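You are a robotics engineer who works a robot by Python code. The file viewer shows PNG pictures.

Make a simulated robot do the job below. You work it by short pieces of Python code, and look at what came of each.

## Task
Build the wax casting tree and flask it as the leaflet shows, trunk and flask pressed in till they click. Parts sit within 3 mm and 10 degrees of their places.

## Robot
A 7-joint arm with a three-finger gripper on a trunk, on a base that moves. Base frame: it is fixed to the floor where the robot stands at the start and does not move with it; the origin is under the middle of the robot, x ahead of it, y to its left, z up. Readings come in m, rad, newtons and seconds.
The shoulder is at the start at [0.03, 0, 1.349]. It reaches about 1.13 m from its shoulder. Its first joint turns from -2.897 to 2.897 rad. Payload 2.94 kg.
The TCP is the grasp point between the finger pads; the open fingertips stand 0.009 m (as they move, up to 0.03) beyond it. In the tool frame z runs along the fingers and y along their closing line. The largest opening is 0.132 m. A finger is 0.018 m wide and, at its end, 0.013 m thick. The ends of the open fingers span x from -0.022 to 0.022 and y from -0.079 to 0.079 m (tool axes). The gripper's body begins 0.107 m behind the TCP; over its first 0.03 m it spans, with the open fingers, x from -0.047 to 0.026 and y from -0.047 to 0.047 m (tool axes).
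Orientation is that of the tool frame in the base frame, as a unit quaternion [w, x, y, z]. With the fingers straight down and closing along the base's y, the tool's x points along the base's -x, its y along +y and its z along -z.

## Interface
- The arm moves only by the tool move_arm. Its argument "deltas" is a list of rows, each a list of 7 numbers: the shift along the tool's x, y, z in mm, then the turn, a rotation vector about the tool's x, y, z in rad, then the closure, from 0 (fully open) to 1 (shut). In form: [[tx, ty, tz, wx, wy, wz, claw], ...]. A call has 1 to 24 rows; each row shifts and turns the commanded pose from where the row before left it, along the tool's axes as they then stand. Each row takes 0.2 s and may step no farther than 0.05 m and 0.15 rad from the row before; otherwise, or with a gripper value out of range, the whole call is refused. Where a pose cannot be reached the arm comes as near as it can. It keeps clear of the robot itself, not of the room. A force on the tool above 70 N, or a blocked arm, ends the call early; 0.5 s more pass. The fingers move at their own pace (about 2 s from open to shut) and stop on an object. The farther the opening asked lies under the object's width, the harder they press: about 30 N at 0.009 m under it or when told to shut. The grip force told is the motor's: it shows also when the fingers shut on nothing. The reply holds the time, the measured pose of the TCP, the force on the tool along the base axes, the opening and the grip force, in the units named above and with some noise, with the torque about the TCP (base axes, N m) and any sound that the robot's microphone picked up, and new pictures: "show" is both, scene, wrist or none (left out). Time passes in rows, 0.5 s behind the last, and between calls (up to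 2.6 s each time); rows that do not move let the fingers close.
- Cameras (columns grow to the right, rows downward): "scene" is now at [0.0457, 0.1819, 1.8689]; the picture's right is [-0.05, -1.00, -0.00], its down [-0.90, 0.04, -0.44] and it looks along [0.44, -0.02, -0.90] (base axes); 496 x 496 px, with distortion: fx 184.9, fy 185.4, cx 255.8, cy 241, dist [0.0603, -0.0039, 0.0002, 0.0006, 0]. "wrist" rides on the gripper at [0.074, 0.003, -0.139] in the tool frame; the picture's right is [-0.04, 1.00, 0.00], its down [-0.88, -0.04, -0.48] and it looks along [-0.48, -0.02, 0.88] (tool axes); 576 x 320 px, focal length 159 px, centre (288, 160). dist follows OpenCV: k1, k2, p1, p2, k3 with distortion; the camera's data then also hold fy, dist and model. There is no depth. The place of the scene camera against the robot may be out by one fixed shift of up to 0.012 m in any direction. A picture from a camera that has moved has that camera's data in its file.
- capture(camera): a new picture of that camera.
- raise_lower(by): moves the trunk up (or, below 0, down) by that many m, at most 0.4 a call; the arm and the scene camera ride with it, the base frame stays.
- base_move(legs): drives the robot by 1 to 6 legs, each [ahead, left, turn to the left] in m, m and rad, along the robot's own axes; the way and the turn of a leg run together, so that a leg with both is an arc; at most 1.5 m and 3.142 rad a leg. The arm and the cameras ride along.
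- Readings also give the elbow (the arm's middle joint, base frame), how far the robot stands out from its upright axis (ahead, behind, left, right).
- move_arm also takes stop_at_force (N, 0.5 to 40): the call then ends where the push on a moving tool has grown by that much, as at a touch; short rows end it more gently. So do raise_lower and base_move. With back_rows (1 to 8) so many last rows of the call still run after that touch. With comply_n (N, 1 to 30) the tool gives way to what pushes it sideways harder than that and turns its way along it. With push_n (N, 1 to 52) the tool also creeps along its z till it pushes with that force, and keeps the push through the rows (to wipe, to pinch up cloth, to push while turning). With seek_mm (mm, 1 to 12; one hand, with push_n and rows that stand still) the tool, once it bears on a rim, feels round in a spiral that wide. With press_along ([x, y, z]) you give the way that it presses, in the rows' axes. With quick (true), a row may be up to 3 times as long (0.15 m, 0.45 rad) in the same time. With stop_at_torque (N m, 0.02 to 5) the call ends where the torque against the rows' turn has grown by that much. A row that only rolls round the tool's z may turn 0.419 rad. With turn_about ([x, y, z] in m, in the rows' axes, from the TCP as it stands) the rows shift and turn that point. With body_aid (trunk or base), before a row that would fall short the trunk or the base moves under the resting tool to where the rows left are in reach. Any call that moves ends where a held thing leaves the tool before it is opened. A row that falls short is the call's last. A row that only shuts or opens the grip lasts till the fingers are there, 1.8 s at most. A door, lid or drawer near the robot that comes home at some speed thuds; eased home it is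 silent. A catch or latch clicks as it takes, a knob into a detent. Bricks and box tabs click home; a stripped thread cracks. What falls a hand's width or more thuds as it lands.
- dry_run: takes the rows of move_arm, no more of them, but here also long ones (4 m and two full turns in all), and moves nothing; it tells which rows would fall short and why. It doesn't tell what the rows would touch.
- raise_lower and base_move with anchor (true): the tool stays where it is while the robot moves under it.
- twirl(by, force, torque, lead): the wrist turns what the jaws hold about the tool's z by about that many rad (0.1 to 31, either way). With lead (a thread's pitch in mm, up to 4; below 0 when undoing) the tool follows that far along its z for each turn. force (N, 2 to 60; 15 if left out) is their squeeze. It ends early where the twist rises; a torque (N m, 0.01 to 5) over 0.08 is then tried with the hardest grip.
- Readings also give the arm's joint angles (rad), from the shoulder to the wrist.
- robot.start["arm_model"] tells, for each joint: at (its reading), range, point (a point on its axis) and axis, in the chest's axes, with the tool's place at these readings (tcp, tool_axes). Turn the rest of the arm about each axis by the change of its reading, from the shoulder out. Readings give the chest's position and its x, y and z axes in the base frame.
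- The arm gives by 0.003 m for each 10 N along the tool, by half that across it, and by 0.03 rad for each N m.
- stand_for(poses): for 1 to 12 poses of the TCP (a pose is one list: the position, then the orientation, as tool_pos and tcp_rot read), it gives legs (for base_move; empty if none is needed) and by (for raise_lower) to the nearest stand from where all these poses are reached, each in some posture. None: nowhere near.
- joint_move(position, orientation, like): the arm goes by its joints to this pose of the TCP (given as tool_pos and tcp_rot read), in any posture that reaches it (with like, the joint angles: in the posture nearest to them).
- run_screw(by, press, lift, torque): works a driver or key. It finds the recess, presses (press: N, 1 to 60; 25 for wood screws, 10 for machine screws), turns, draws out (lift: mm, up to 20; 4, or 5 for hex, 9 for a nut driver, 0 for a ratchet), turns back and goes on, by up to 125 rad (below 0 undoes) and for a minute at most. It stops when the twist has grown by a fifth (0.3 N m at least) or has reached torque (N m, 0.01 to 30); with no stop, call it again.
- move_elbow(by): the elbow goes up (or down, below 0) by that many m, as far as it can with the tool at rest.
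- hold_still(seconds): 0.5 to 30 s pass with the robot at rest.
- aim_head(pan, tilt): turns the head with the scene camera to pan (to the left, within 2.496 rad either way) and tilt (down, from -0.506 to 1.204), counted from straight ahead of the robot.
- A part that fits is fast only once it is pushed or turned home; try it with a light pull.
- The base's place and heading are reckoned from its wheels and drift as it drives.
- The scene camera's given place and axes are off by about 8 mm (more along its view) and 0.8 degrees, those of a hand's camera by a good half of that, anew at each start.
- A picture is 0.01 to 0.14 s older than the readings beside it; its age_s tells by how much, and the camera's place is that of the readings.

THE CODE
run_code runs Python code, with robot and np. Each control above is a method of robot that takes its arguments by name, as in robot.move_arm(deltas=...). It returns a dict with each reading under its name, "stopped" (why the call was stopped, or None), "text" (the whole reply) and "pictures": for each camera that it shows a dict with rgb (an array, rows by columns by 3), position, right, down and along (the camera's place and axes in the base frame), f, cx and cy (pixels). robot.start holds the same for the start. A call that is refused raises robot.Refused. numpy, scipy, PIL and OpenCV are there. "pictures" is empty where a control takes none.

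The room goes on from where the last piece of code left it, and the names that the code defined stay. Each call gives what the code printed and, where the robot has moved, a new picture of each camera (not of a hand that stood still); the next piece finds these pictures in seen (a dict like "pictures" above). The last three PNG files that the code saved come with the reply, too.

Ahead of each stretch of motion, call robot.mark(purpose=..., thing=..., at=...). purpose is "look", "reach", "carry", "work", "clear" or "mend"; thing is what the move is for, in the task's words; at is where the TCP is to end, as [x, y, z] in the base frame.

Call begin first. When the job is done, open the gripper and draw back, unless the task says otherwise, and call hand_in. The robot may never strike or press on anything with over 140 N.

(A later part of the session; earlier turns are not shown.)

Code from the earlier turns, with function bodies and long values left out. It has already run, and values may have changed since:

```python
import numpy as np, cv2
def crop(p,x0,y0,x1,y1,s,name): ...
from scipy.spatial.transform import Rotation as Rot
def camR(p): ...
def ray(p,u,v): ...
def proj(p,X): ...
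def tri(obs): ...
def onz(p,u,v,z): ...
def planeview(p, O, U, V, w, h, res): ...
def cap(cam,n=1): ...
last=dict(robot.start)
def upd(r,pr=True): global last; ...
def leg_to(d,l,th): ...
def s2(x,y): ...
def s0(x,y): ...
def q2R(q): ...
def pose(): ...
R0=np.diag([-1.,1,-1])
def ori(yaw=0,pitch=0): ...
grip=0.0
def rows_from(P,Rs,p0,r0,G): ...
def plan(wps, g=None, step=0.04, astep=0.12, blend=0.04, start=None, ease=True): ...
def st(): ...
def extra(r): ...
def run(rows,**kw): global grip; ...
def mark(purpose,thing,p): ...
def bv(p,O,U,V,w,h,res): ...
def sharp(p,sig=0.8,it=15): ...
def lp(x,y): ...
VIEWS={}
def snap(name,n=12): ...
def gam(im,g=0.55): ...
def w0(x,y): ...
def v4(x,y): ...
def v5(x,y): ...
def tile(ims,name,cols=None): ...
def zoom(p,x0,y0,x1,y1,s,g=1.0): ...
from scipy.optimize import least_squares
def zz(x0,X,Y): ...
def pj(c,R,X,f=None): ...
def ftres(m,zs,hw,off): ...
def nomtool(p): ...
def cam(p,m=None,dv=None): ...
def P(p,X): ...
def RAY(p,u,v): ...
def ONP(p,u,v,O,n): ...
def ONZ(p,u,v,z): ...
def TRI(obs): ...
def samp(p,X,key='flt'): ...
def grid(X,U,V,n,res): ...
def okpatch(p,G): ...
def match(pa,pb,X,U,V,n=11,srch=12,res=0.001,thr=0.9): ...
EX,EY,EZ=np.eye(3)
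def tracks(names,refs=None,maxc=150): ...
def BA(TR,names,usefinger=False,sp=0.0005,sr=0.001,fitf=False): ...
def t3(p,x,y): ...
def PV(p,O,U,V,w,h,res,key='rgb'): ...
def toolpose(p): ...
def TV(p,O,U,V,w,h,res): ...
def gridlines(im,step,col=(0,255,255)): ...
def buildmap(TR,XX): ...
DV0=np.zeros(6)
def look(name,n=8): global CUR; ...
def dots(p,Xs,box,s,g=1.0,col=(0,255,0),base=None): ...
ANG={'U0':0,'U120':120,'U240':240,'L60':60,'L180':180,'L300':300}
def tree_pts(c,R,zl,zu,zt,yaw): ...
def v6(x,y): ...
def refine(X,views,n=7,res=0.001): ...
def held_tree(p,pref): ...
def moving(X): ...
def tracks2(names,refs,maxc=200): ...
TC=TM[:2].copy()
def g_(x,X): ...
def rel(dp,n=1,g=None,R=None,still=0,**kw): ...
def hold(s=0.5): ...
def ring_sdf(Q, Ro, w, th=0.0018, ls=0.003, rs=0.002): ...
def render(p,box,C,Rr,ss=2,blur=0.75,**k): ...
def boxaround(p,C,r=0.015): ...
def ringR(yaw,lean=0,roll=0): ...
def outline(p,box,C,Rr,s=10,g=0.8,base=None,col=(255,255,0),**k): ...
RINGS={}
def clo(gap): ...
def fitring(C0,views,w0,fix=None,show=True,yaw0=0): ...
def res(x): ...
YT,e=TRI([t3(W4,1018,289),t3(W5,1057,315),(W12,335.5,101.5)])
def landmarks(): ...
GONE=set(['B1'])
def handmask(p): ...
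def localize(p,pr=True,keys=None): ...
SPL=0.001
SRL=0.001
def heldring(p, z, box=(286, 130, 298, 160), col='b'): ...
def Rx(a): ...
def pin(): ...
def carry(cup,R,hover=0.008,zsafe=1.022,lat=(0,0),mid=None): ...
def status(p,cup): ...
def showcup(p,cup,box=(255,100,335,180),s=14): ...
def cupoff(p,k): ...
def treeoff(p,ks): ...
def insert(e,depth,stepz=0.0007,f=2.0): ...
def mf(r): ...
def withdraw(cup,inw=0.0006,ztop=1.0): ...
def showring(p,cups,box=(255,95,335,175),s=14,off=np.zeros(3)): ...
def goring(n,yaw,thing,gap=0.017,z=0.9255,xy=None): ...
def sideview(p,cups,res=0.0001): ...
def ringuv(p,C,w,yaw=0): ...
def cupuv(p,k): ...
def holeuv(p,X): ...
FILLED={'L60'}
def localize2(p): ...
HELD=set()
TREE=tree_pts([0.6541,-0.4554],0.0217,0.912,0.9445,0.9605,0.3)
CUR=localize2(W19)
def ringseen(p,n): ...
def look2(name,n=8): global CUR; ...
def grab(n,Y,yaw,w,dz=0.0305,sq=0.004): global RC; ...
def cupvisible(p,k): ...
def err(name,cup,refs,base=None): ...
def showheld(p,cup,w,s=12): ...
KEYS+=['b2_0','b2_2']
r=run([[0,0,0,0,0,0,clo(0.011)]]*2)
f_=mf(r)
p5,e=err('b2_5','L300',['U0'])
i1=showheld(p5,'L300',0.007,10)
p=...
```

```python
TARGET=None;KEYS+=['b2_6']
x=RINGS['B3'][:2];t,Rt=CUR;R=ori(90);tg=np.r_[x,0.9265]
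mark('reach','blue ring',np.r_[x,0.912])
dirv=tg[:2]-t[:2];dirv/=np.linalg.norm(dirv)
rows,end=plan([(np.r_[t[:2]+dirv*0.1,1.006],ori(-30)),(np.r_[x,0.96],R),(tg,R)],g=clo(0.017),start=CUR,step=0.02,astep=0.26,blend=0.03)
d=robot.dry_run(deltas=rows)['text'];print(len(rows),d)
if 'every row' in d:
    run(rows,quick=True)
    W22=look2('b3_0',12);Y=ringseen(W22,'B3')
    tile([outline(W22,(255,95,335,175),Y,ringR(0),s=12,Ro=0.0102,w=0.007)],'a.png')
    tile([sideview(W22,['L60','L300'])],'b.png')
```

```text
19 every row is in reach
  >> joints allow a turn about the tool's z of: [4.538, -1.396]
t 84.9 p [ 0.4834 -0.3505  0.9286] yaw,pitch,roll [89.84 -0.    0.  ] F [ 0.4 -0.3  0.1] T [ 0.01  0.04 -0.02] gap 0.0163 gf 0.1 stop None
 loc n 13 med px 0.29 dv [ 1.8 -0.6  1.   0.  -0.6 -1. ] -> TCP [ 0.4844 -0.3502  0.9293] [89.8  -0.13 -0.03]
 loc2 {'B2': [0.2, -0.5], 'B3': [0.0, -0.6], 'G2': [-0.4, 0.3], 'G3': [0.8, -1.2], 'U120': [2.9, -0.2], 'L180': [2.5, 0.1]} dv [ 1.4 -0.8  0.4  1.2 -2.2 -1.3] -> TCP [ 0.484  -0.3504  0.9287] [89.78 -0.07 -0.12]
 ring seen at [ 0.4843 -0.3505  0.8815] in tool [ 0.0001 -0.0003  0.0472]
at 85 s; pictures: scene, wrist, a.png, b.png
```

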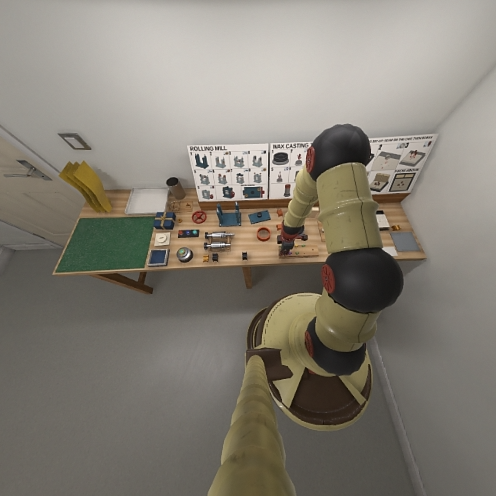

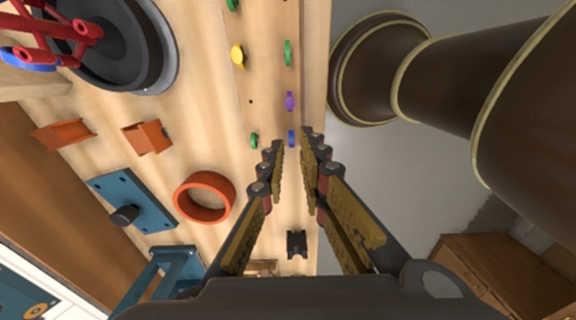

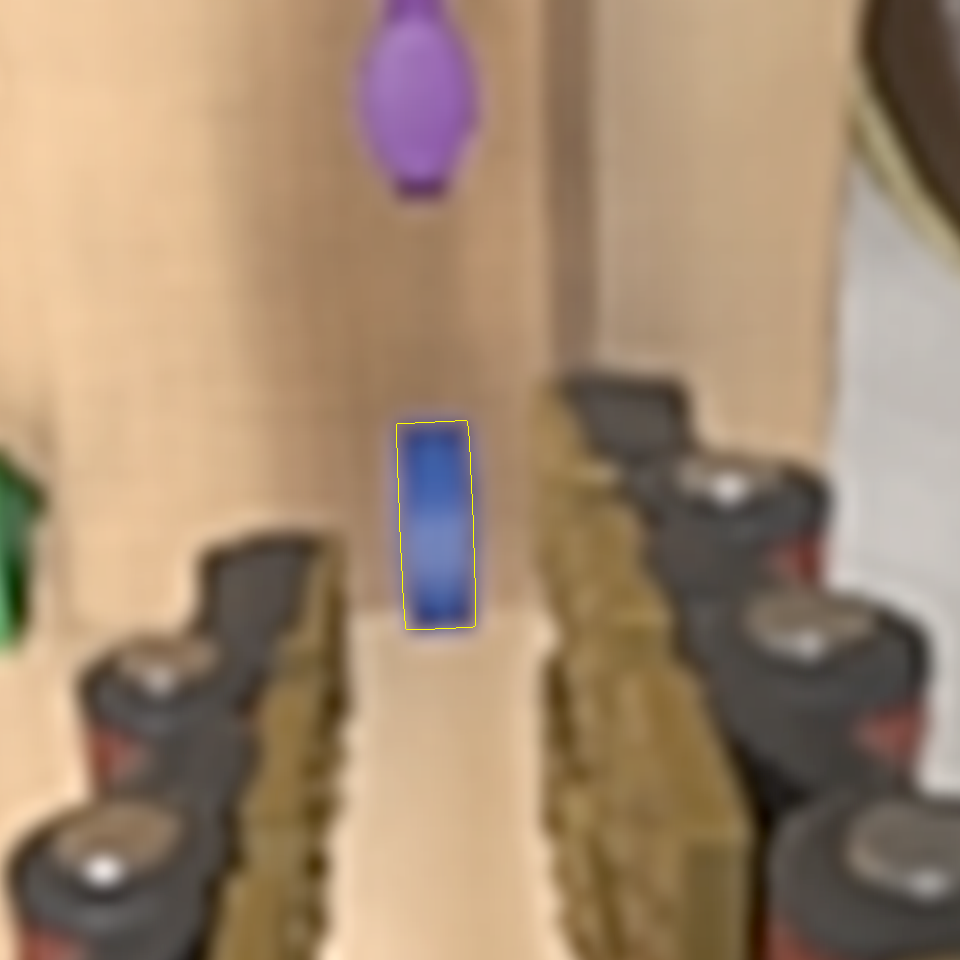

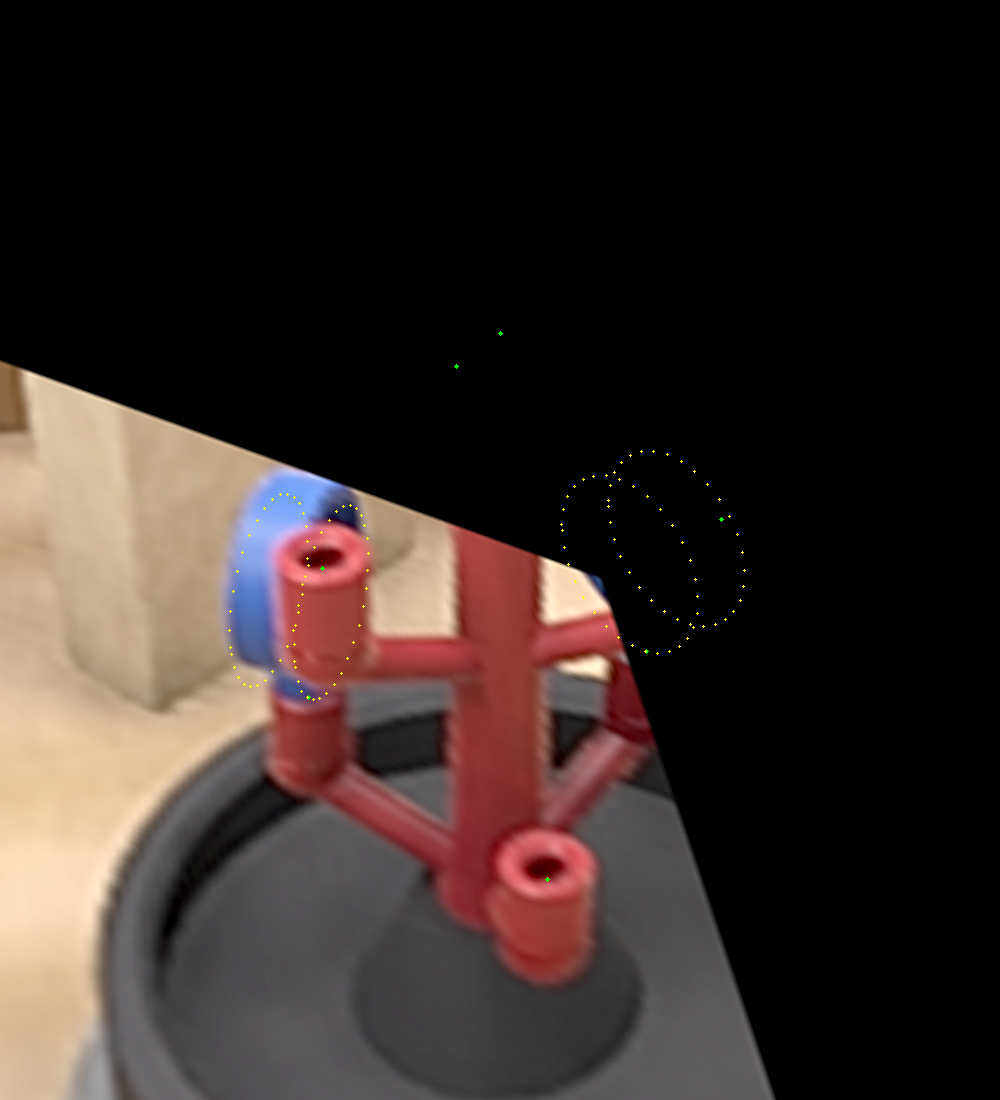

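```python
KEYS+=['b3_0'];RINGS['B3'][:2]=Y[:2]
W23,rc=grab('B3',Y,90,0.007,dz=0.031)
```

```text
>> mean force: [-0.14, 0.08, -0.06]
  >> joints allow a turn about the tool's z of: [5.236, -1.396]
t 87.4 p [ 0.4836 -0.3503  0.9139] yaw,pitch,roll [90.16  0.21  0.29] F [ 0.8 -1.   0.5] T [-0.05  0.01 -0.03] gap 0.0072 gf 24.3 stop None
 loc n 16 med px 0.07 dv [ 2.3 -1.  -0.2 -0.3 -0.5 -2.1] -> TCP [ 0.4849 -0.3511  0.9141] [90.    0.15  0.28]
 loc2 {'B2': [0.2, -0.5], 'G2': [-0.5, 0.3], 'G3': [0.9, -1.4], 'L180': [3.5, 0.2]} dv [ 2.3 -1.  -0.5 -0.  -1.2 -2. ] -> TCP [ 0.4849 -0.3511  0.9138] [90.    0.17  0.24]
ring in tool [-0.0005  0.0004  0.0323] [-0.0008  0.      0.0323] 0.00984732416191968
at 87 s; pictures: scene, wrist, a.png
```

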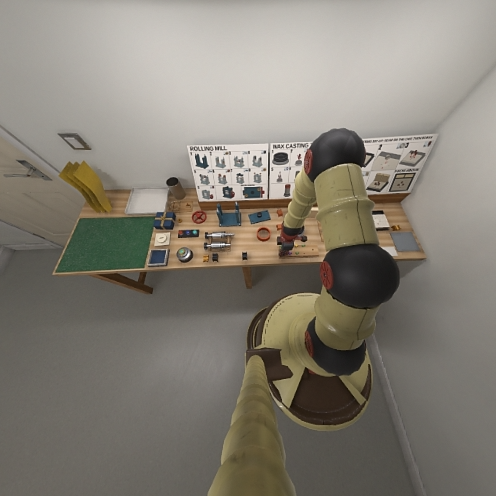

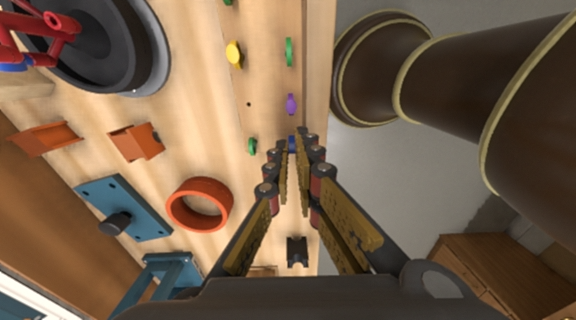

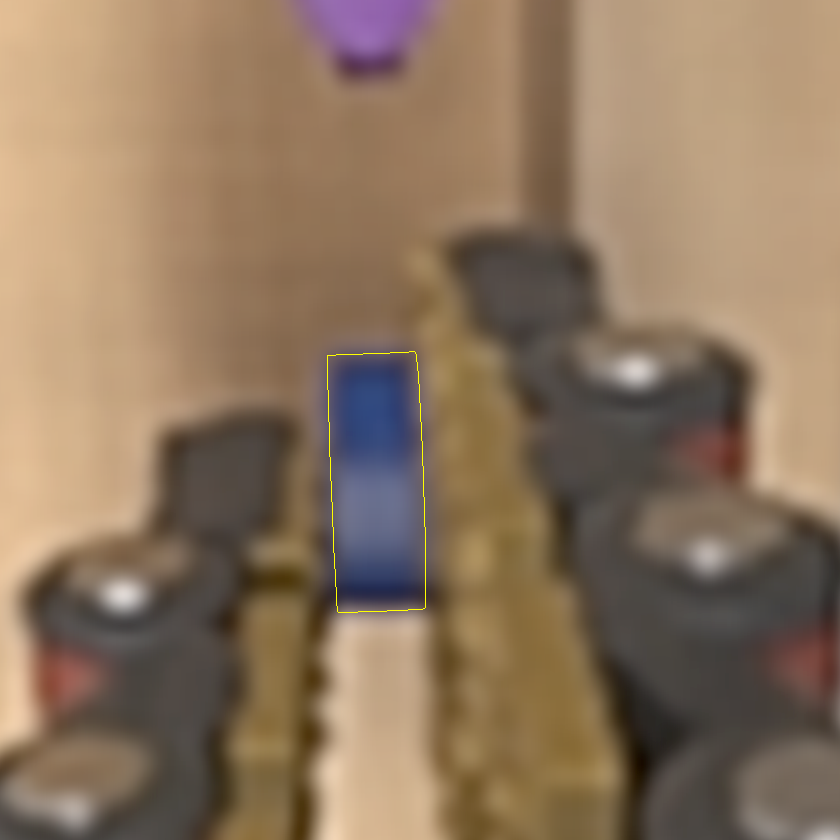

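```python
RC=np.array([-0.0005,0,0.0316]);TARGET='L180'
R=ori(90.3)@Rx(8)
mark('carry','blue ring',TREE['L180']+[0,0,-0.003]-R@pin())
carry('L180',R,hover=0.007,zsafe=1.005)
p,e=err('b3_2','L180',['U240']);KEYS+=['b3_2']
tile([showheld(p,'L180',0.007)],'a.png')
```

```text
15 every row is in reach
  >> joints allow a turn about the tool's z of: [4.887, -1.047]
t 91.5 p [ 0.6242 -0.4551  0.9681] yaw,pitch,roll [90.29  0.24 -7.75] F [-0.3  0.7  0.3] T [-0.01  0.   -0.03] gap 0.0072 gf 26.4 stop None
 loc n 17 med px 0.08 dv [ 0.5 -0.3  1.6 -0.3 -0.6  0.6] -> TCP [ 0.6246 -0.4567  0.968 ] [90.18  0.17 -7.86]
 loc2 {'B1': [0.1, -0.1], 'B2': [0.2, -0.2], 'B3': [-0.3, 0.2], 'G1': [-0.3, -0.4], 'G2': [-0.4, -0.1], 'G3': [-0.2, -0.8], 'TH': [-0.5, 0.1], 'U0': [0.2, -1.0], 'U240': [0.5, -0.5]} dv [ 1.2 -0.5  0.6  0.5 -3.2  2.5] -> TCP [ 0.6253 -0.4569  0.967 ] [90.3   0.21 -8.01]
 pin - cup (mm) [ 0.02 -0.64  4.39] knuckle clearance 8.8
 tree offsets [[0.5, 0.6]]
 => error mm [-0.48 -1.24  4.39]
at 92 s; pictures: scene, wrist, a.png
```

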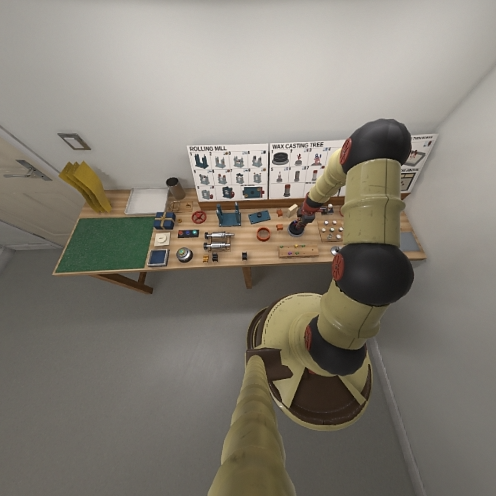

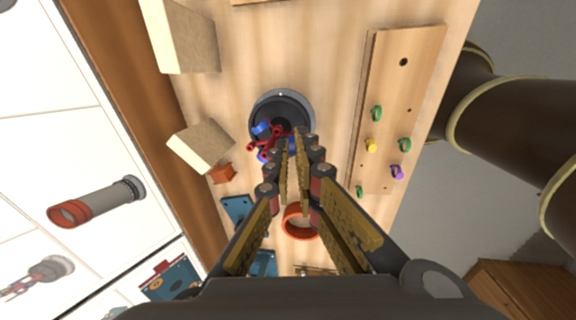

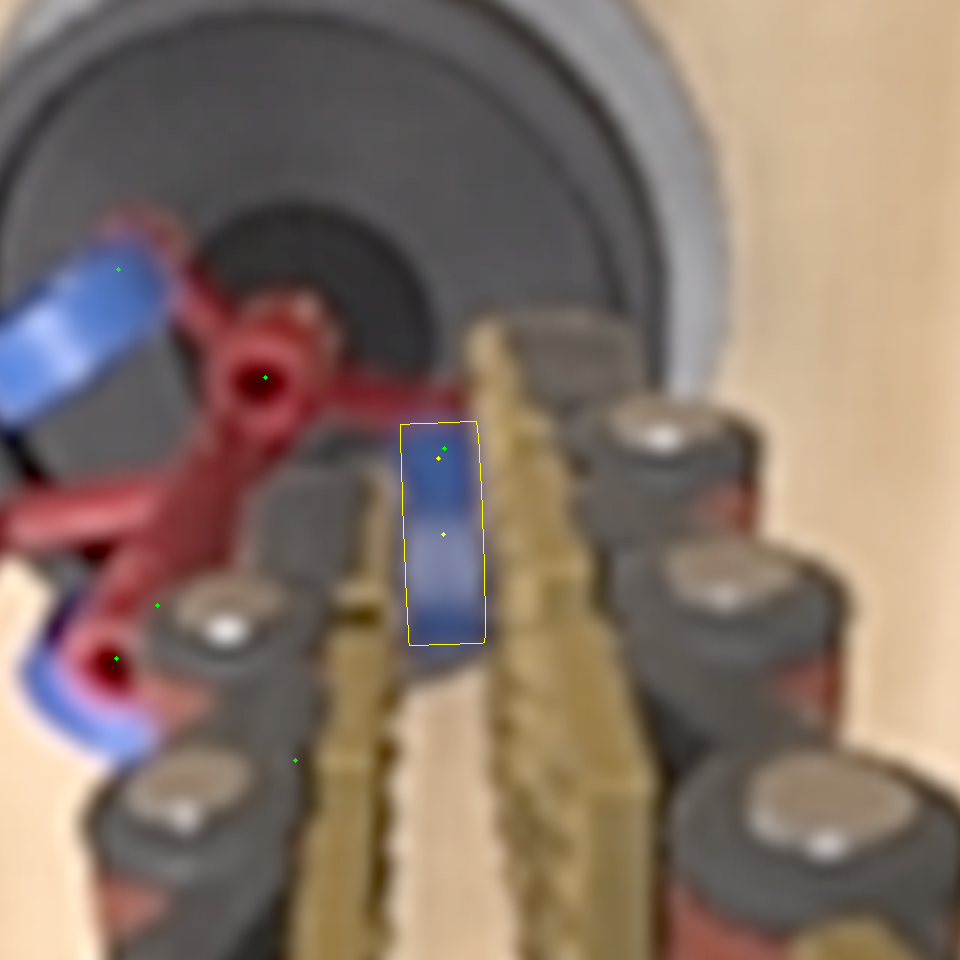

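```python
def seat(name,cup,refs,e,zgoal,bias=(0.0003,0.0003),fstop=3.5,nmax=5,base=None):
    f_=np.zeros(3);p=None
    for i in range(nmax):
        b=CUR[1]@np.r_[bias,0]
        if np.linalg.norm(f_[:2])>0.45: lat=-np.clip(f_*0.0003,-0.0008,0.0008)
        elif e[2]>0.0005: lat=(e-b)*0.9
        else: lat=np.zeros(3)
        dep=max(e[2]-zgoal,0.0005)
        if f_[2]>1.5: dep=0.0004
        elif i>0 and e[2]>0.0005 and last['stopped']: dep=0.0016
        t,Rt=CUR;n=int(np.ceil(dep/0.0008))
        rows=rows_from([t+np.r_[-lat[:2],-dep*k/n] for k in range(1,n+1)],[Rt]*n,t,Rt,[grip]*n)+[[0,0,0,0,0,0,grip]]*3
        r=run(rows,stop_at_force=fstop if dep>0.0017 else 6)
        f_=mf(r) if 'mean force' in r and not r['stopped'] else np.zeros(3)
        z0=e[2];p,e=err(name,cup,refs,base)
        if e[2]<zgoal+0.0008 or f_[2]>5 or 'heard' in r['text']: break
        if e[2]<-0.0015 and (r['stopped'] or f_[2]>1.5) and np.linalg.norm(f_[:2])<1.2: break
    return p,e,f_
p,e,f_=seat('b3_4','L180',['U240'],e,-0.0027)
tile([showheld(p,'L180',0.007)],'a.png')
```

```text
>> mean force: [1.05, -0.2, 0.18]
  >> joints allow a turn about the tool's z of: [4.887, -1.047]
t 94.6 p [ 0.6255 -0.4541  0.9621] yaw,pitch,roll [90.23  0.22 -7.92] F [ 1.2 -1.3 -0.8] T [-0.04 -0.07 -0.01] gap 0.0067 gf 25.9 stop None
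 mean F bench [ 0.94 -0.51  0.18] tool [ 0.52 -0.95 -0.05]
 loc n 22 med px 0.09 dv [ 2.7 -0.7 -0.8  0.7 -2.   1.7] -> TCP [ 0.6261 -0.4548  0.9608] [90.29  0.15 -7.95]
 loc2 {'B1': [0.1, -0.2], 'B2': [0.1, -0.3], 'B3': [-0.4, 0.2], 'G1': [-0.3, -0.4], 'G2': [-0.5, -0.2], 'G3': [-0.3, -0.9], 'TH': [-0.4, -0.2], 'U0': [0.4, -1.0], 'U240': [0.6, -0.5]} dv [ 2.7 -0.8 -1.1  0.9 -3.2  2.1] -> TCP [ 0.6261 -0.455   0.9605] [90.31  0.16 -8.02]
 pin - cup (mm) [ 0.78  1.23 -2.05] knuckle clearance 3.8
 tree offsets [[0.7, 0.5]]
 => error mm [ 0.08  0.73 -2.05]
at 95 s; pictures: scene, wrist, a.png
```

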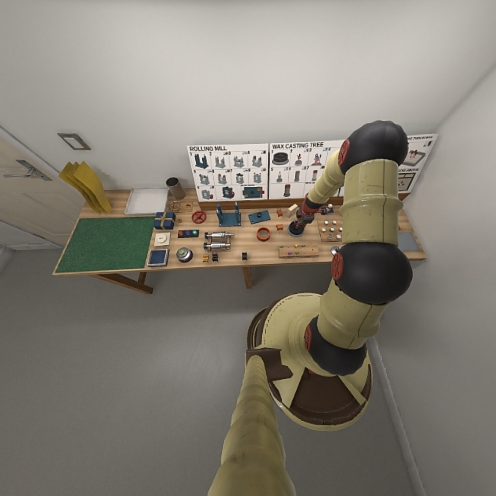

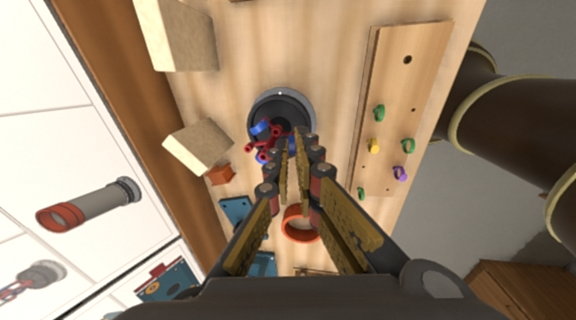

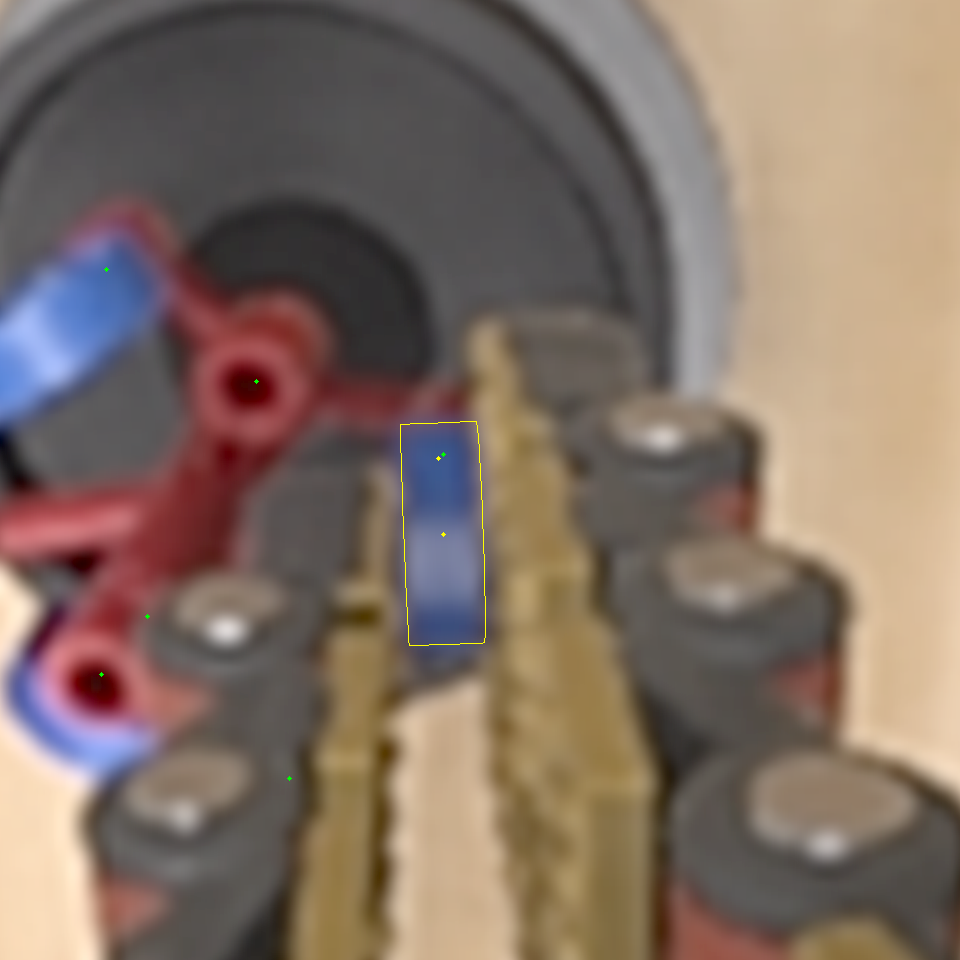

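```python
r=insert(-f_*0.0002,0.0013,f=2.2)
mark('clear','blue ring',CUR[0]+[0,0,0.04])
r=run([[0,0,0,0,0,0,clo(0.011)]]*2);f_=mf(r)
p5,e=err('b3_5','L180',['U240'])
i1=showheld(p5,'L180',0.007,10)
if last['finger_gap']>0.0095 and np.linalg.norm(f_)<1.5:
    withdraw('L180',inw=0.0005 if e[0]<0 else 0.0001);FILLED.add('L180')
    p=look2('b3_6',12);tile([i1,showring(p,['L300','L180'],s=10,off=treeoff(p,['U240']))],'a.png')
else: tile([i1],'a.png')
```

```text
>> joints allow a turn about the tool's z of: [4.887, -1.047]
  >> stopped in row 2: the force on the tool changed by as much as was asked; the commanded pose now lies on the row's line, as far along as the tool got
t 95.6 p [ 0.6252 -0.454   0.9625] yaw,pitch,roll [90.23  0.22 -7.92] F [-0.2  0.3  0.5] T [-0.02 -0.02  0.  ] gap 0.0067 gf 25.9 stop stopped in row 2: the force on the tool changed by as much as was asked; the commanded pose now lies on the row's line, as far along as the tool got
  >> mean force: [0.25, 0.05, 0.13]
  >> joints allow a turn about the tool's z of: [4.887, -1.047]
t 96.5 p [ 0.6242 -0.4546  0.961 ] yaw,pitch,roll [90.3   0.31 -7.85] F [-0.  -0.1 -0.7] T [-0.   -0.01 -0.01] gap 0.0104 gf 0.1 stop None
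 mean F bench [ 0.25 -0.03  0.13] tool [ 0.03 -0.27 -0.09]
 loc n 22 med px 0.06 dv [ 2.7 -1.5 -0.8  0.4 -2.   1.3] -> TCP [ 0.6251 -0.4549  0.9611] [90.3   0.19 -7.84]
 loc2 {'B1': [0.0, -0.2], 'B2': [0.1, -0.2], 'B3': [-0.4, 0.1], 'G1': [-0.2, -0.3], 'G2': [-0.6, -0.1], 'G3': [-0.4, -1.3], 'TH': [-0.2, -0.1], 'U0': [0.3, -1.0], 'U240': [1.0, -0.5]} dv [ 2.6 -1.7 -1.1  0.7 -3.2  1.7] -> TCP [ 0.6251 -0.4551  0.9609] [90.32  0.2  -7.9 ]
 pin - cup (mm) [-0.32  1.17 -1.75] knuckle clearance 3.5
 tree offsets [[1.1, 0.5]]
 => error mm [-1.42  0.67 -1.75]
  >> joints allow a turn about the tool's z of: [4.712, -1.047]
t 98.5 p [ 0.6209 -0.4542  0.9986] yaw,pitch,roll [90.3   0.31 -7.85] F [-0.3 -0.1  0.4] T [-0.03 -0.03  0.  ] gap 0.0104 gf 0.1 stop None
 loc n 21 med px 0.08 dv [ 1.4 -0.6 -0.2 -0.  -1.1  1.5] -> TCP [ 0.6212 -0.4546  0.9985] [90.23  0.11 -7.84]
 loc2 {'B1': [0.3, -0.2], 'B2': [0.1, -0.1], 'G1': [-0.3, -0.2], 'G2': [-0.3, -0.2], 'G3': [-0.0, -0.8], 'TH': [-0.9, 0.2], 'top': [0.3, -0.7], 'U0': [0.2, -0.7], 'U240': [0.4, -0.6]} dv [ 1.2 -1.  -0.5  0.5 -2.6  2.3] -> TCP [ 0.621  -0.455   0.9982] [90.28  0.14 -7.93]
 tree offsets [[0.6, 0.7]]
at 99 s; pictures: scene, wrist, a.png
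```

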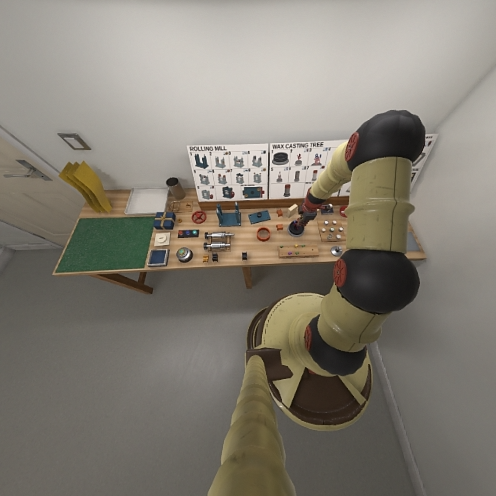

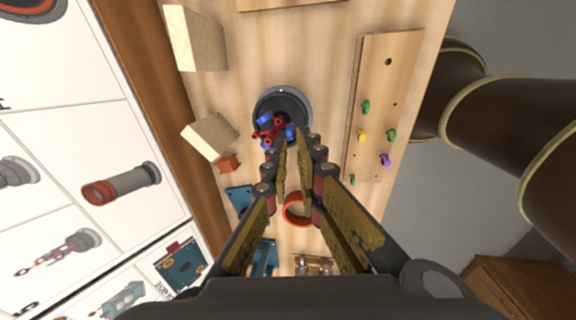

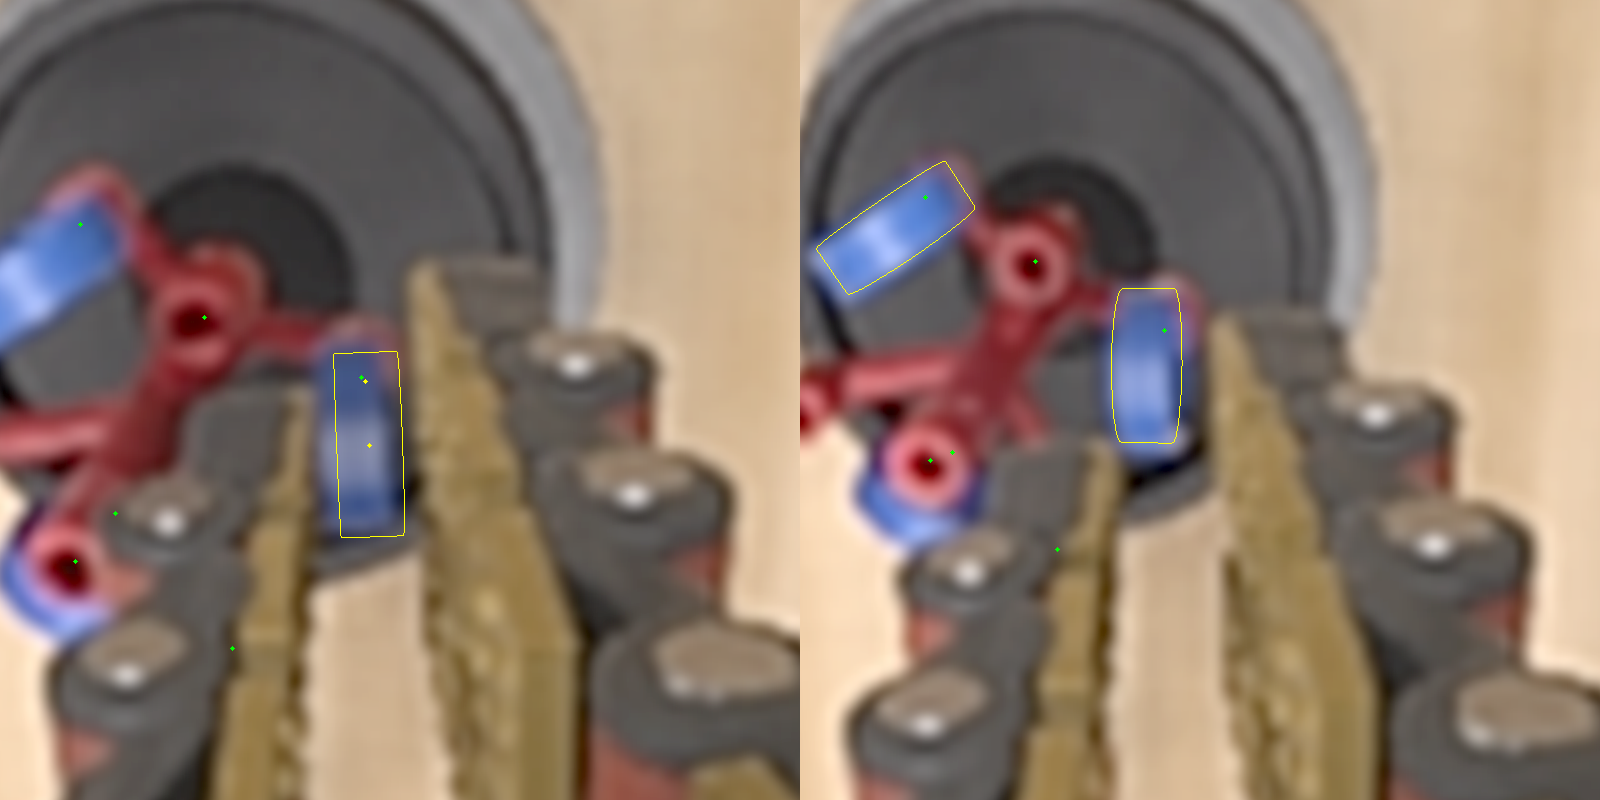

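```python
TARGET=None
names=['base0','rack0','trunk0','trunk1','trunk2','trunk3','tree0','b1_0','b1_2','b1_6','b2_0','b2_2','b2_6','b3_0','b3_2','b3_6','leaf1','leaf2']
for n in names: VIEWS[n]['mask']=handmask(VIEWS[n])
TR=tracks2(names,['base0','rack0','trunk1','trunk3','b2_6','b3_6','b3_0','b2_0','leaf1','leaf2'],maxc=150)
nT=len(TR);lab=[]
fill={'tree0':[],'b1_0':[],'b1_6':['L60'],'b2_0':['L60'],'b2_6':['L60','L300'],'b3_0':['L60','L300'],'b3_6':['L60','L300','L180']}
keep=set(FILLED)
for k in TREE:
    ob=[]
    for n,fl in fill.items():
        FILLED=set(fl)
        if k not in fl and cupvisible(VIEWS[n],k): ob.append((n,*cupuv(VIEWS[n],k)))
    if len(ob)>1: TR.append(ob);lab.append(k)
FILLED=keep
for g in ('G1','G2','G3','B3'):
    ob=[]
    for n in names[:16 if g!='B3' else 14]:
        X=np.r_[RINGS[g][:2],0.8815];u0=P(VIEWS[n],X)[0]
        if not(5<u0[0]<570 and 5<u0[1]<315) or VIEWS[n]['mask'][max(0,int(u0[1])-8):int(u0[1])+9,int(u0[0])-1:int(u0[0])+2].any(): continue
        u=ringuv(VIEWS[n],X,0.004 if g[0]=='G' else 0.007)
        if u is not None: ob.append((n,*u))
    TR.append(ob);lab.append(g)
for g,X,ns in [('TH',np.r_[TC,0.868],names[5:16]),('hB1',np.r_[RINGS['B1'][:2],0.868],names[8:16]),('hB2',np.r_[RINGS['B2'][:2],0.868],names[11:16])]:
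    ob=[(n,*holeuv(VIEWS[n],X)) for n in ns if holeuv(VIEWS[n],X) is not None]
    if len(ob)>1: TR.append(ob);lab.append(g)
m,dv,XX=BA(TR,names,usefinger=True,sp=0.0008,sr=0.001)
for k,X,t in zip(lab,XX[nT:],TR[nT:]): print(k,X,len(t),[round(float(np.linalg.norm(pj(*cam(VIEWS[n],m,dv[names.index(n)]),X)[0]-[u,v])),1) for n,u,v in t])
```

```text
n 330 med 0.04498975040118673 mount [-0.0046 -0.0039  0.0084 -0.0056 -0.0015  0.001  -0.    ] 
 sd [0.0001 0.0001 0.0008 0.0005 0.0006 0.0008 0.    ] finger [0.0063 0.0193 0.0265 0.0084 0.0129]
  base0 136 [-0.19 -0.63 -0.38  0.44 -0.   -1.05]
  rack0 62 [ 0.17 -0.58  1.11  0.58  0.16  1.34]
  trunk0 102 [-0.36 -0.46 -0.08  0.53  0.24  1.04]
  trunk1 93 [ 0.19 -0.35  0.62 -1.27 -0.01 -0.7 ]
  trunk2 72 [ 0.36  0.98 -0.1   0.08 -0.49  0.44]
  trunk3 134 [-1.06  0.66  0.23  0.05  0.2  -0.65]
  tree0 124 [-0.75  1.13 -0.35 -0.7  -0.29  0.26]
  b1_0 12 [-0.08  0.47 -0.06  0.7   0.11 -1.  ]
  b1_2 108 [-0.71 -0.02  0.31 -0.86 -0.18 -1.35]
  b1_6 129 [-0.72  0.28  0.23  1.09  0.38  0.14]
  b2_0 11 [ 0.88 -0.2   0.02  0.22  0.   -0.48]
  b2_2 35 [ 0.5   0.38 -0.02 -0.28  0.31  0.11]
  b2_6 41 [ 0.14  0.72 -0.85 -0.04 -0.3   0.74]
  b3_0 46 [ 1.07 -0.88  0.08  0.25 -0.23  0.09]
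  b3_2 66 [ 0.36 -0.15  0.82 -0.45  0.26  0.65]
  b3_6 84 [ 0.18 -0.58 -0.23 -0.08 -0.47  0.55]
  leaf1 48 [ 0.43 -0.25 -0.07 -0.34 -0.41 -0.08]
  leaf2 110 [-0.38 -0.5  -1.25 -0.29  0.22  0.1 ]
top [ 0.6531 -0.455   0.9619] 6 [0.1, 0.0, 0.3, 0.1, 0.1, 0.0]
U0 [ 0.6745 -0.455   0.9459] 4 [0.1, 0.0, 0.0, 0.1]
U120 [ 0.6424 -0.4366  0.9458] 6 [0.2, 0.0, 0.0, 0.1, 0.0, 0.2]
U240 [ 0.6427 -0.4736  0.946 ] 4 [0.1, 0.1, 0.1, 0.2]
L180 [ 0.6316 -0.4552  0.9139] 5 [0.2, 0.1, 0.1, 0.0, 0.1]
L300 [ 0.6637 -0.474   0.9144] 2 [0.2, 0.1]
G1 [ 0.5288 -0.477   0.8839] 8 [0.3, 0.2, 0.2, 0.2, 0.1, 0.1, 0.1, 0.1]
G2 [ 0.4846 -0.4354  0.8836] 8 [0.1, 0.2, 0.1, 0.1, 0.1, 0.2, 0.2, 0.1]
G3 [ 0.528  -0.3513  0.8836] 6 [0.1, 0.1, 0.2, 0.1, 0.2, 0.2]
B3 [ 0.484  -0.3518  0.8843] 4 [0.0, 0.1, 0.1, 0.3]
TH [ 0.5068 -0.531   0.8692] 7 [0.0, 0.0, 0.1, 0.2, 0.2, 0.1, 0.6]
hB1 [ 0.485  -0.4772  0.8694] 4 [0.0, 0.0, 0.0, 0.0]
hB2 [ 0.5283 -0.3932  0.869 ] 3 [0.0, 0.0, 0.1]
at 99 s; pictures: none, as the robot has not moved
```

```python
MOUNT=m.copy()
for n,d in zip(names,dv): VIEWS[n]['dv']=d.copy()
MAP=buildmap(TR[:nT],XX[:nT]);KEYS=[n for n in names if n!='leaf1'];L_=dict(zip(lab,XX[nT:]))
TREE=tree_pts([0.6532,-0.4551],0.0215,0.914,0.946,0.962,0.3);TC=L_['TH'][:2].copy()
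for g in ('G1','G2','G3','B3'): RINGS[g][:3]=L_[g]
RINGS['B1'][:2]=L_['hB1'][:2];RINGS['B2'][:2]=L_['hB2'][:2]
ZR=0.8838;ZH=0.8692;HC=0.0146;YT=YT+[0,0,0.002];PT=np.array([0.4843,-0.3935,0.897])
def localize2(p):
    Xs,uv=[list(a) for a in p.get('obs',([],[]))];nm=['f']*len(Xs)
    for n,x in RINGS.items():
        if n in GONE: X=np.r_[x[:2],ZH];u=holeuv(p,X) if n not in HELD else None
        else: X=np.r_[x[:2],ZR];u=ringuv(p,X,0.007 if n[0]=='B' else 0.004)
        if u is not None: Xs.append(X);uv.append(u);nm.append(n)
    X=np.r_[TC,ZH];u=holeuv(p,X)
    if u is not None: Xs.append(X);uv.append(u);nm.append('TH')
    for k in TREE:
        if k not in FILLED and cupvisible(p,k): Xs.append(TREE[k]);uv.append(cupuv(p,k));nm.append(k)
    if len(Xs)<3: return toolpose(p)
    Xs=np.array(Xs);uv=np.array(uv)
    def res(d):
        o=((pj(*cam(p,None,d),Xs)-uv)/0.25).ravel();o=np.sign(o)*np.sqrt(4*np.log1p(o*o/4))
        return np.r_[o,(d[:3]-DV0[:3])/SPL,(d[3:]-DV0[3:])/SRL]
    s=least_squares(res,p['dv'],x_scale=0.001);p['dv']=s.x
    t,Rt=toolpose(p);e=Rot.from_matrix(Rt@R0.T).as_euler('ZYX',degrees=True)
    print(' loc2',{n:np.round(r,1).tolist() for n,r in zip(nm,pj(*cam(p),Xs)-uv) if n!='f'},'dv',np.round(s.x*1000,1),'-> TCP',t,np.round([e[0],-e[1],e[2]],2))
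    return t,Rt
def ringseen(p,n):
    X=np.r_[RINGS[n][:2],ZR];u=ringuv(p,X,0.004);Y=ONZ(p,*u,ZR) if u is not None else X;t,Rt=toolpose(p)
    print(' ring seen at',u is not None,Y,'in tool',Rt.T@(Y-t));return Y
def grab(n,Y,yaw,w,dz=0.0285,sq=0.003):
    global RC
    tg=np.r_[Y[:2],ZR+dz]
    rows,end=plan([(tg,ori(yaw))],g=clo(w+0.009),start=CUR,step=0.006)
    rows+=[[0,0,0,0,0,0,clo(w+0.009)]]+[[0,0,0,0,0,0,clo(w-sq)]]*2
    run(rows);GONE.add(n);HELD.add(n)
    p=look2(n+'_g',12);t,Rt=CUR
    rc=Rt.T@(np.r_[Y[:2],ZR]-t);h,ro=heldring(p,rc[2],col='b' if n[0]=='B' else 'g');print('ring in tool',rc,h,ro)
    RC=np.array([h[0] if abs(h[0]-rc[0])<0.0008 else rc[0],0,rc[2]]);HELD.discard(n)
    tile([outline(p,(265,110,325,170),t+Rt@RC,Rt@ringR(90)@Rx(180),s=14,Ro=0.0102,w=w)],'a.png');return p,rc
def showring(p,cups,box=(255,95,335,175),s=14,off=np.zeros(3)):
    im=dots(p,list(TREE.values()),box,s,.7)
    for k in cups:
        im=outline(p,box,TREE[k]+[0,0,HC]+off,ringR(ANG.get(k,0)),s=s,base=im,Ro=0.0102,w=0.007 if k[0]=='L' else 0.004)
    return im
def sideview(p,cups,res=0.0001):
    c=cam(p)[0];C=np.r_[TREE['top'][:2],0.94];n=C-c;n/=np.linalg.norm(n);U=np.cross(n,EZ);U/=np.linalg.norm(U);V=np.cross(n,U)
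    O=C-0.05*U-0.055*V;im=np.ascontiguousarray(gam(PV(sharp(p,.7,3),O,U,V,0.1,0.11,res),.7))
    def px(X):
        d=X-c;Y=c+d*((C-c)@n)/(d@n);return int(round((Y-O)@U/res)),int(round((Y-O)@V/res))
    for X in TREE.values(): cv2.circle(im,px(X),2,(0,255,0),-1)
    for k in cups:
        Rr=ringR(ANG.get(k,0));w=0.0035 if k[0]=='L' else 0.002
        for a in np.arange(0,6.28,0.2):
            for sx in (-w,w): cv2.circle(im,px(TREE[k]+[0,0,HC]+Rr@[sx,0.0102*np.cos(a),0.0102*np.sin(a)]),1,(255,255,0),-1)
    return im
goring('G3',90,'green ring',gap=0.017,z=0.927)
p=look2('g3_0',12);Y=ringseen(p,'G3')
tile([sideview(p,['L60','L300','L180'])],'b.png')
tile([showring(VIEWS['b3_6'],['L300','L180','L60'],s=10),outline(p,(255,95,335,175),Y,ringR(0),s=10,Ro=0.0102,w=0.004)],'a.png')
```

```text
8 every row is in reach
  >> joints allow a turn about the tool's z of: [4.538, -1.396]
t 101.4 p [ 0.5277 -0.3517  0.9293] yaw,pitch,roll [90.25 -0.28 -0.2 ] F [ 0.5  0.  -0.4] T [ 0.01 -0.01 -0.02] gap 0.0163 gf 0.1 stop None
 loc n 26 med px 0.15 dv [ 0.7 -1.1  0.3  0.2  0.2 -0.7] -> TCP [ 0.527  -0.3535  0.9293] [90.16 -0.29 -0.13]
 loc2 {'B2': [0.1, 0.0], 'G2': [-0.2, 0.3], 'G3': [-0.2, -0.2], 'U120': [-0.1, 0.1]} dv [ 1.2 -0.9  0.   0.2  0.1 -0.4] -> TCP [ 0.5275 -0.3533  0.929 ] [90.18 -0.28 -0.14]
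 ring seen at True [ 0.5278 -0.351   0.8838] in tool [-0.0025 -0.0002  0.0452]
at 101 s; pictures: scene, wrist, b.png, a.png
```

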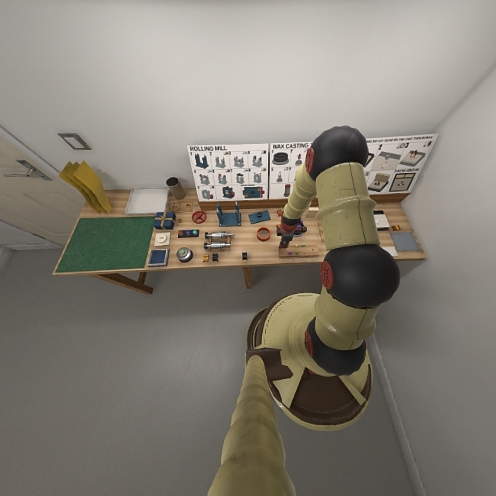

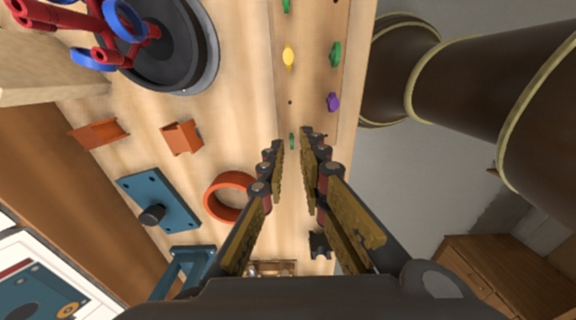

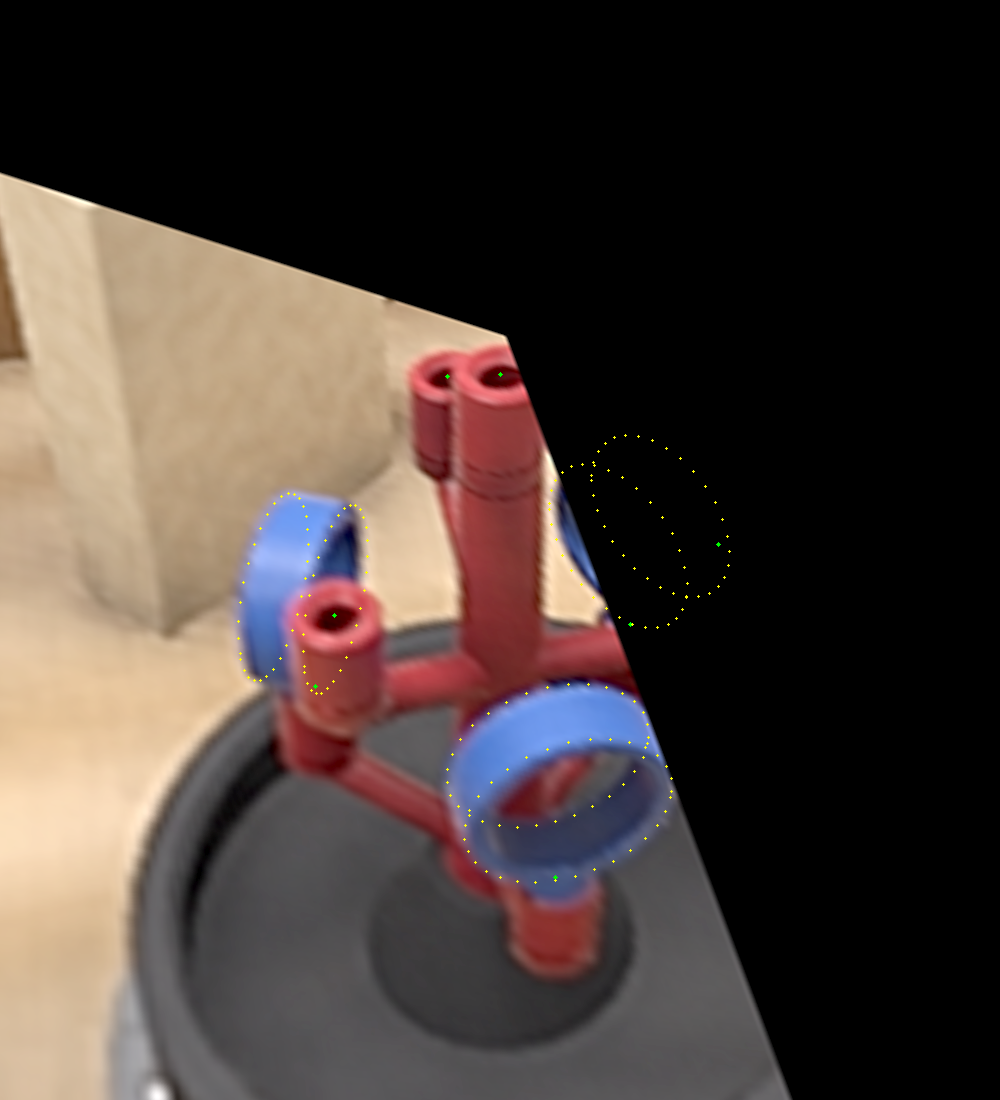

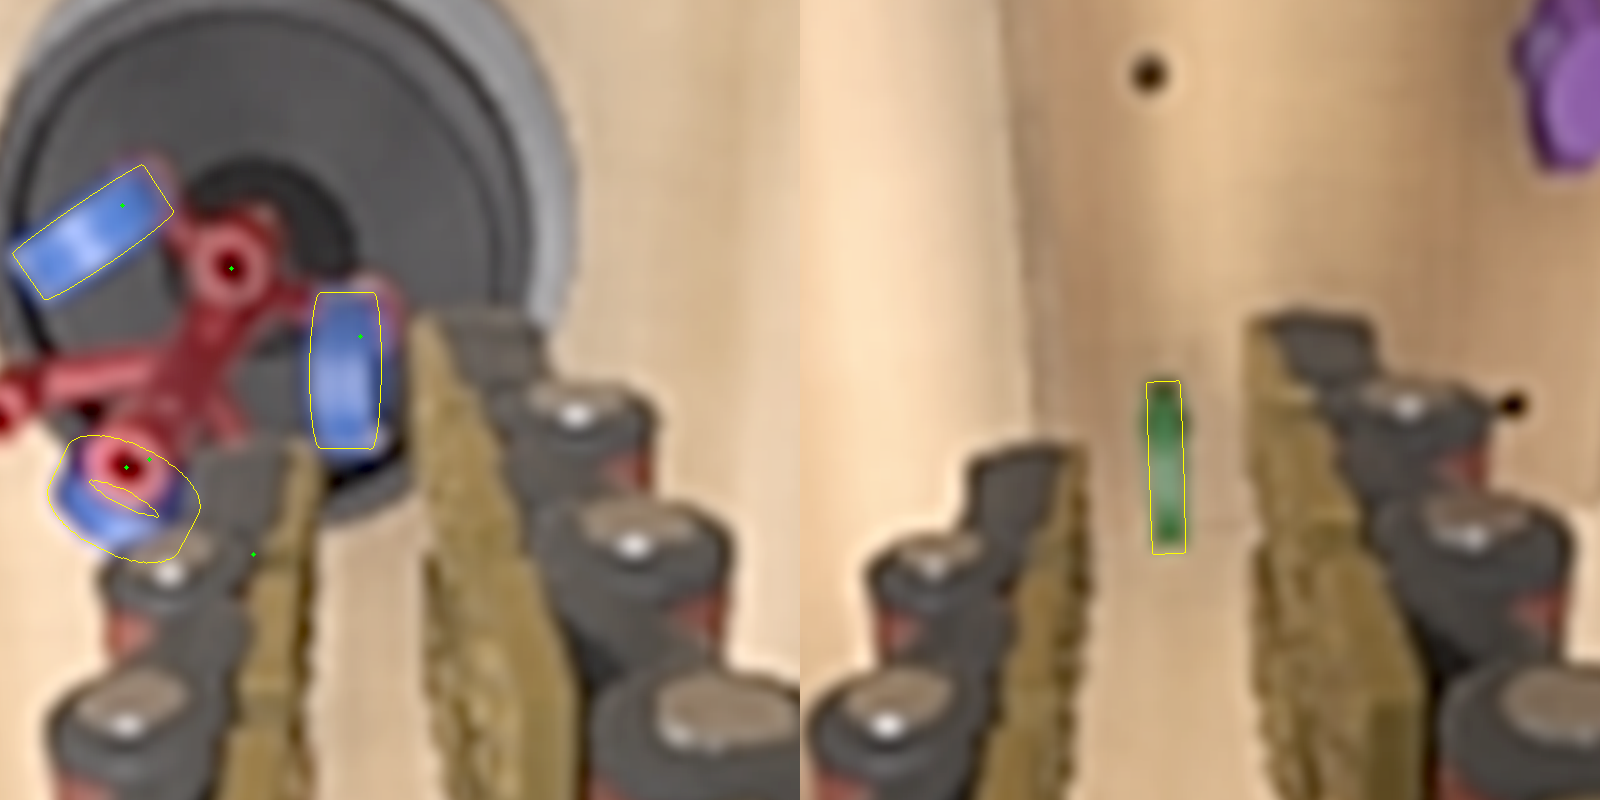

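```python
KEYS+=['g3_0']
p,rc=grab('G3',Y,90,0.004)
```

```text
>> mean force: [-0.85, -0.17, 0.28]
  >> joints allow a turn about the tool's z of: [4.538, -1.396]
t 103.8 p [ 0.5281 -0.35    0.9105] yaw,pitch,roll [90.25  0.19  0.13] F [-2.1 -0.4 -0.1] T [-0.03  0.1   0.02] gap 0.0045 gf 28.8 stop None
 loc n 29 med px 0.09 dv [ 0.8 -1.6  0.4 -0.8 -0.3  0.2] -> TCP [ 0.5288 -0.3506  0.9114] [90.13  0.06  0.26]
 loc2 {'B2': [-0.1, -0.0], 'B3': [-0.1, -0.2], 'G2': [-0.2, 0.2], 'U120': [-0.0, 0.3]} dv [ 0.9 -1.5  0.3 -1.1 -0.6  0.3] -> TCP [ 0.5289 -0.3505  0.9113] [90.14  0.04  0.24]
ring in tool [0.0005 0.001  0.0275] [0.0009 0.     0.0275] 0.009199045295131625
at 104 s; pictures: scene, wrist, a.png
```

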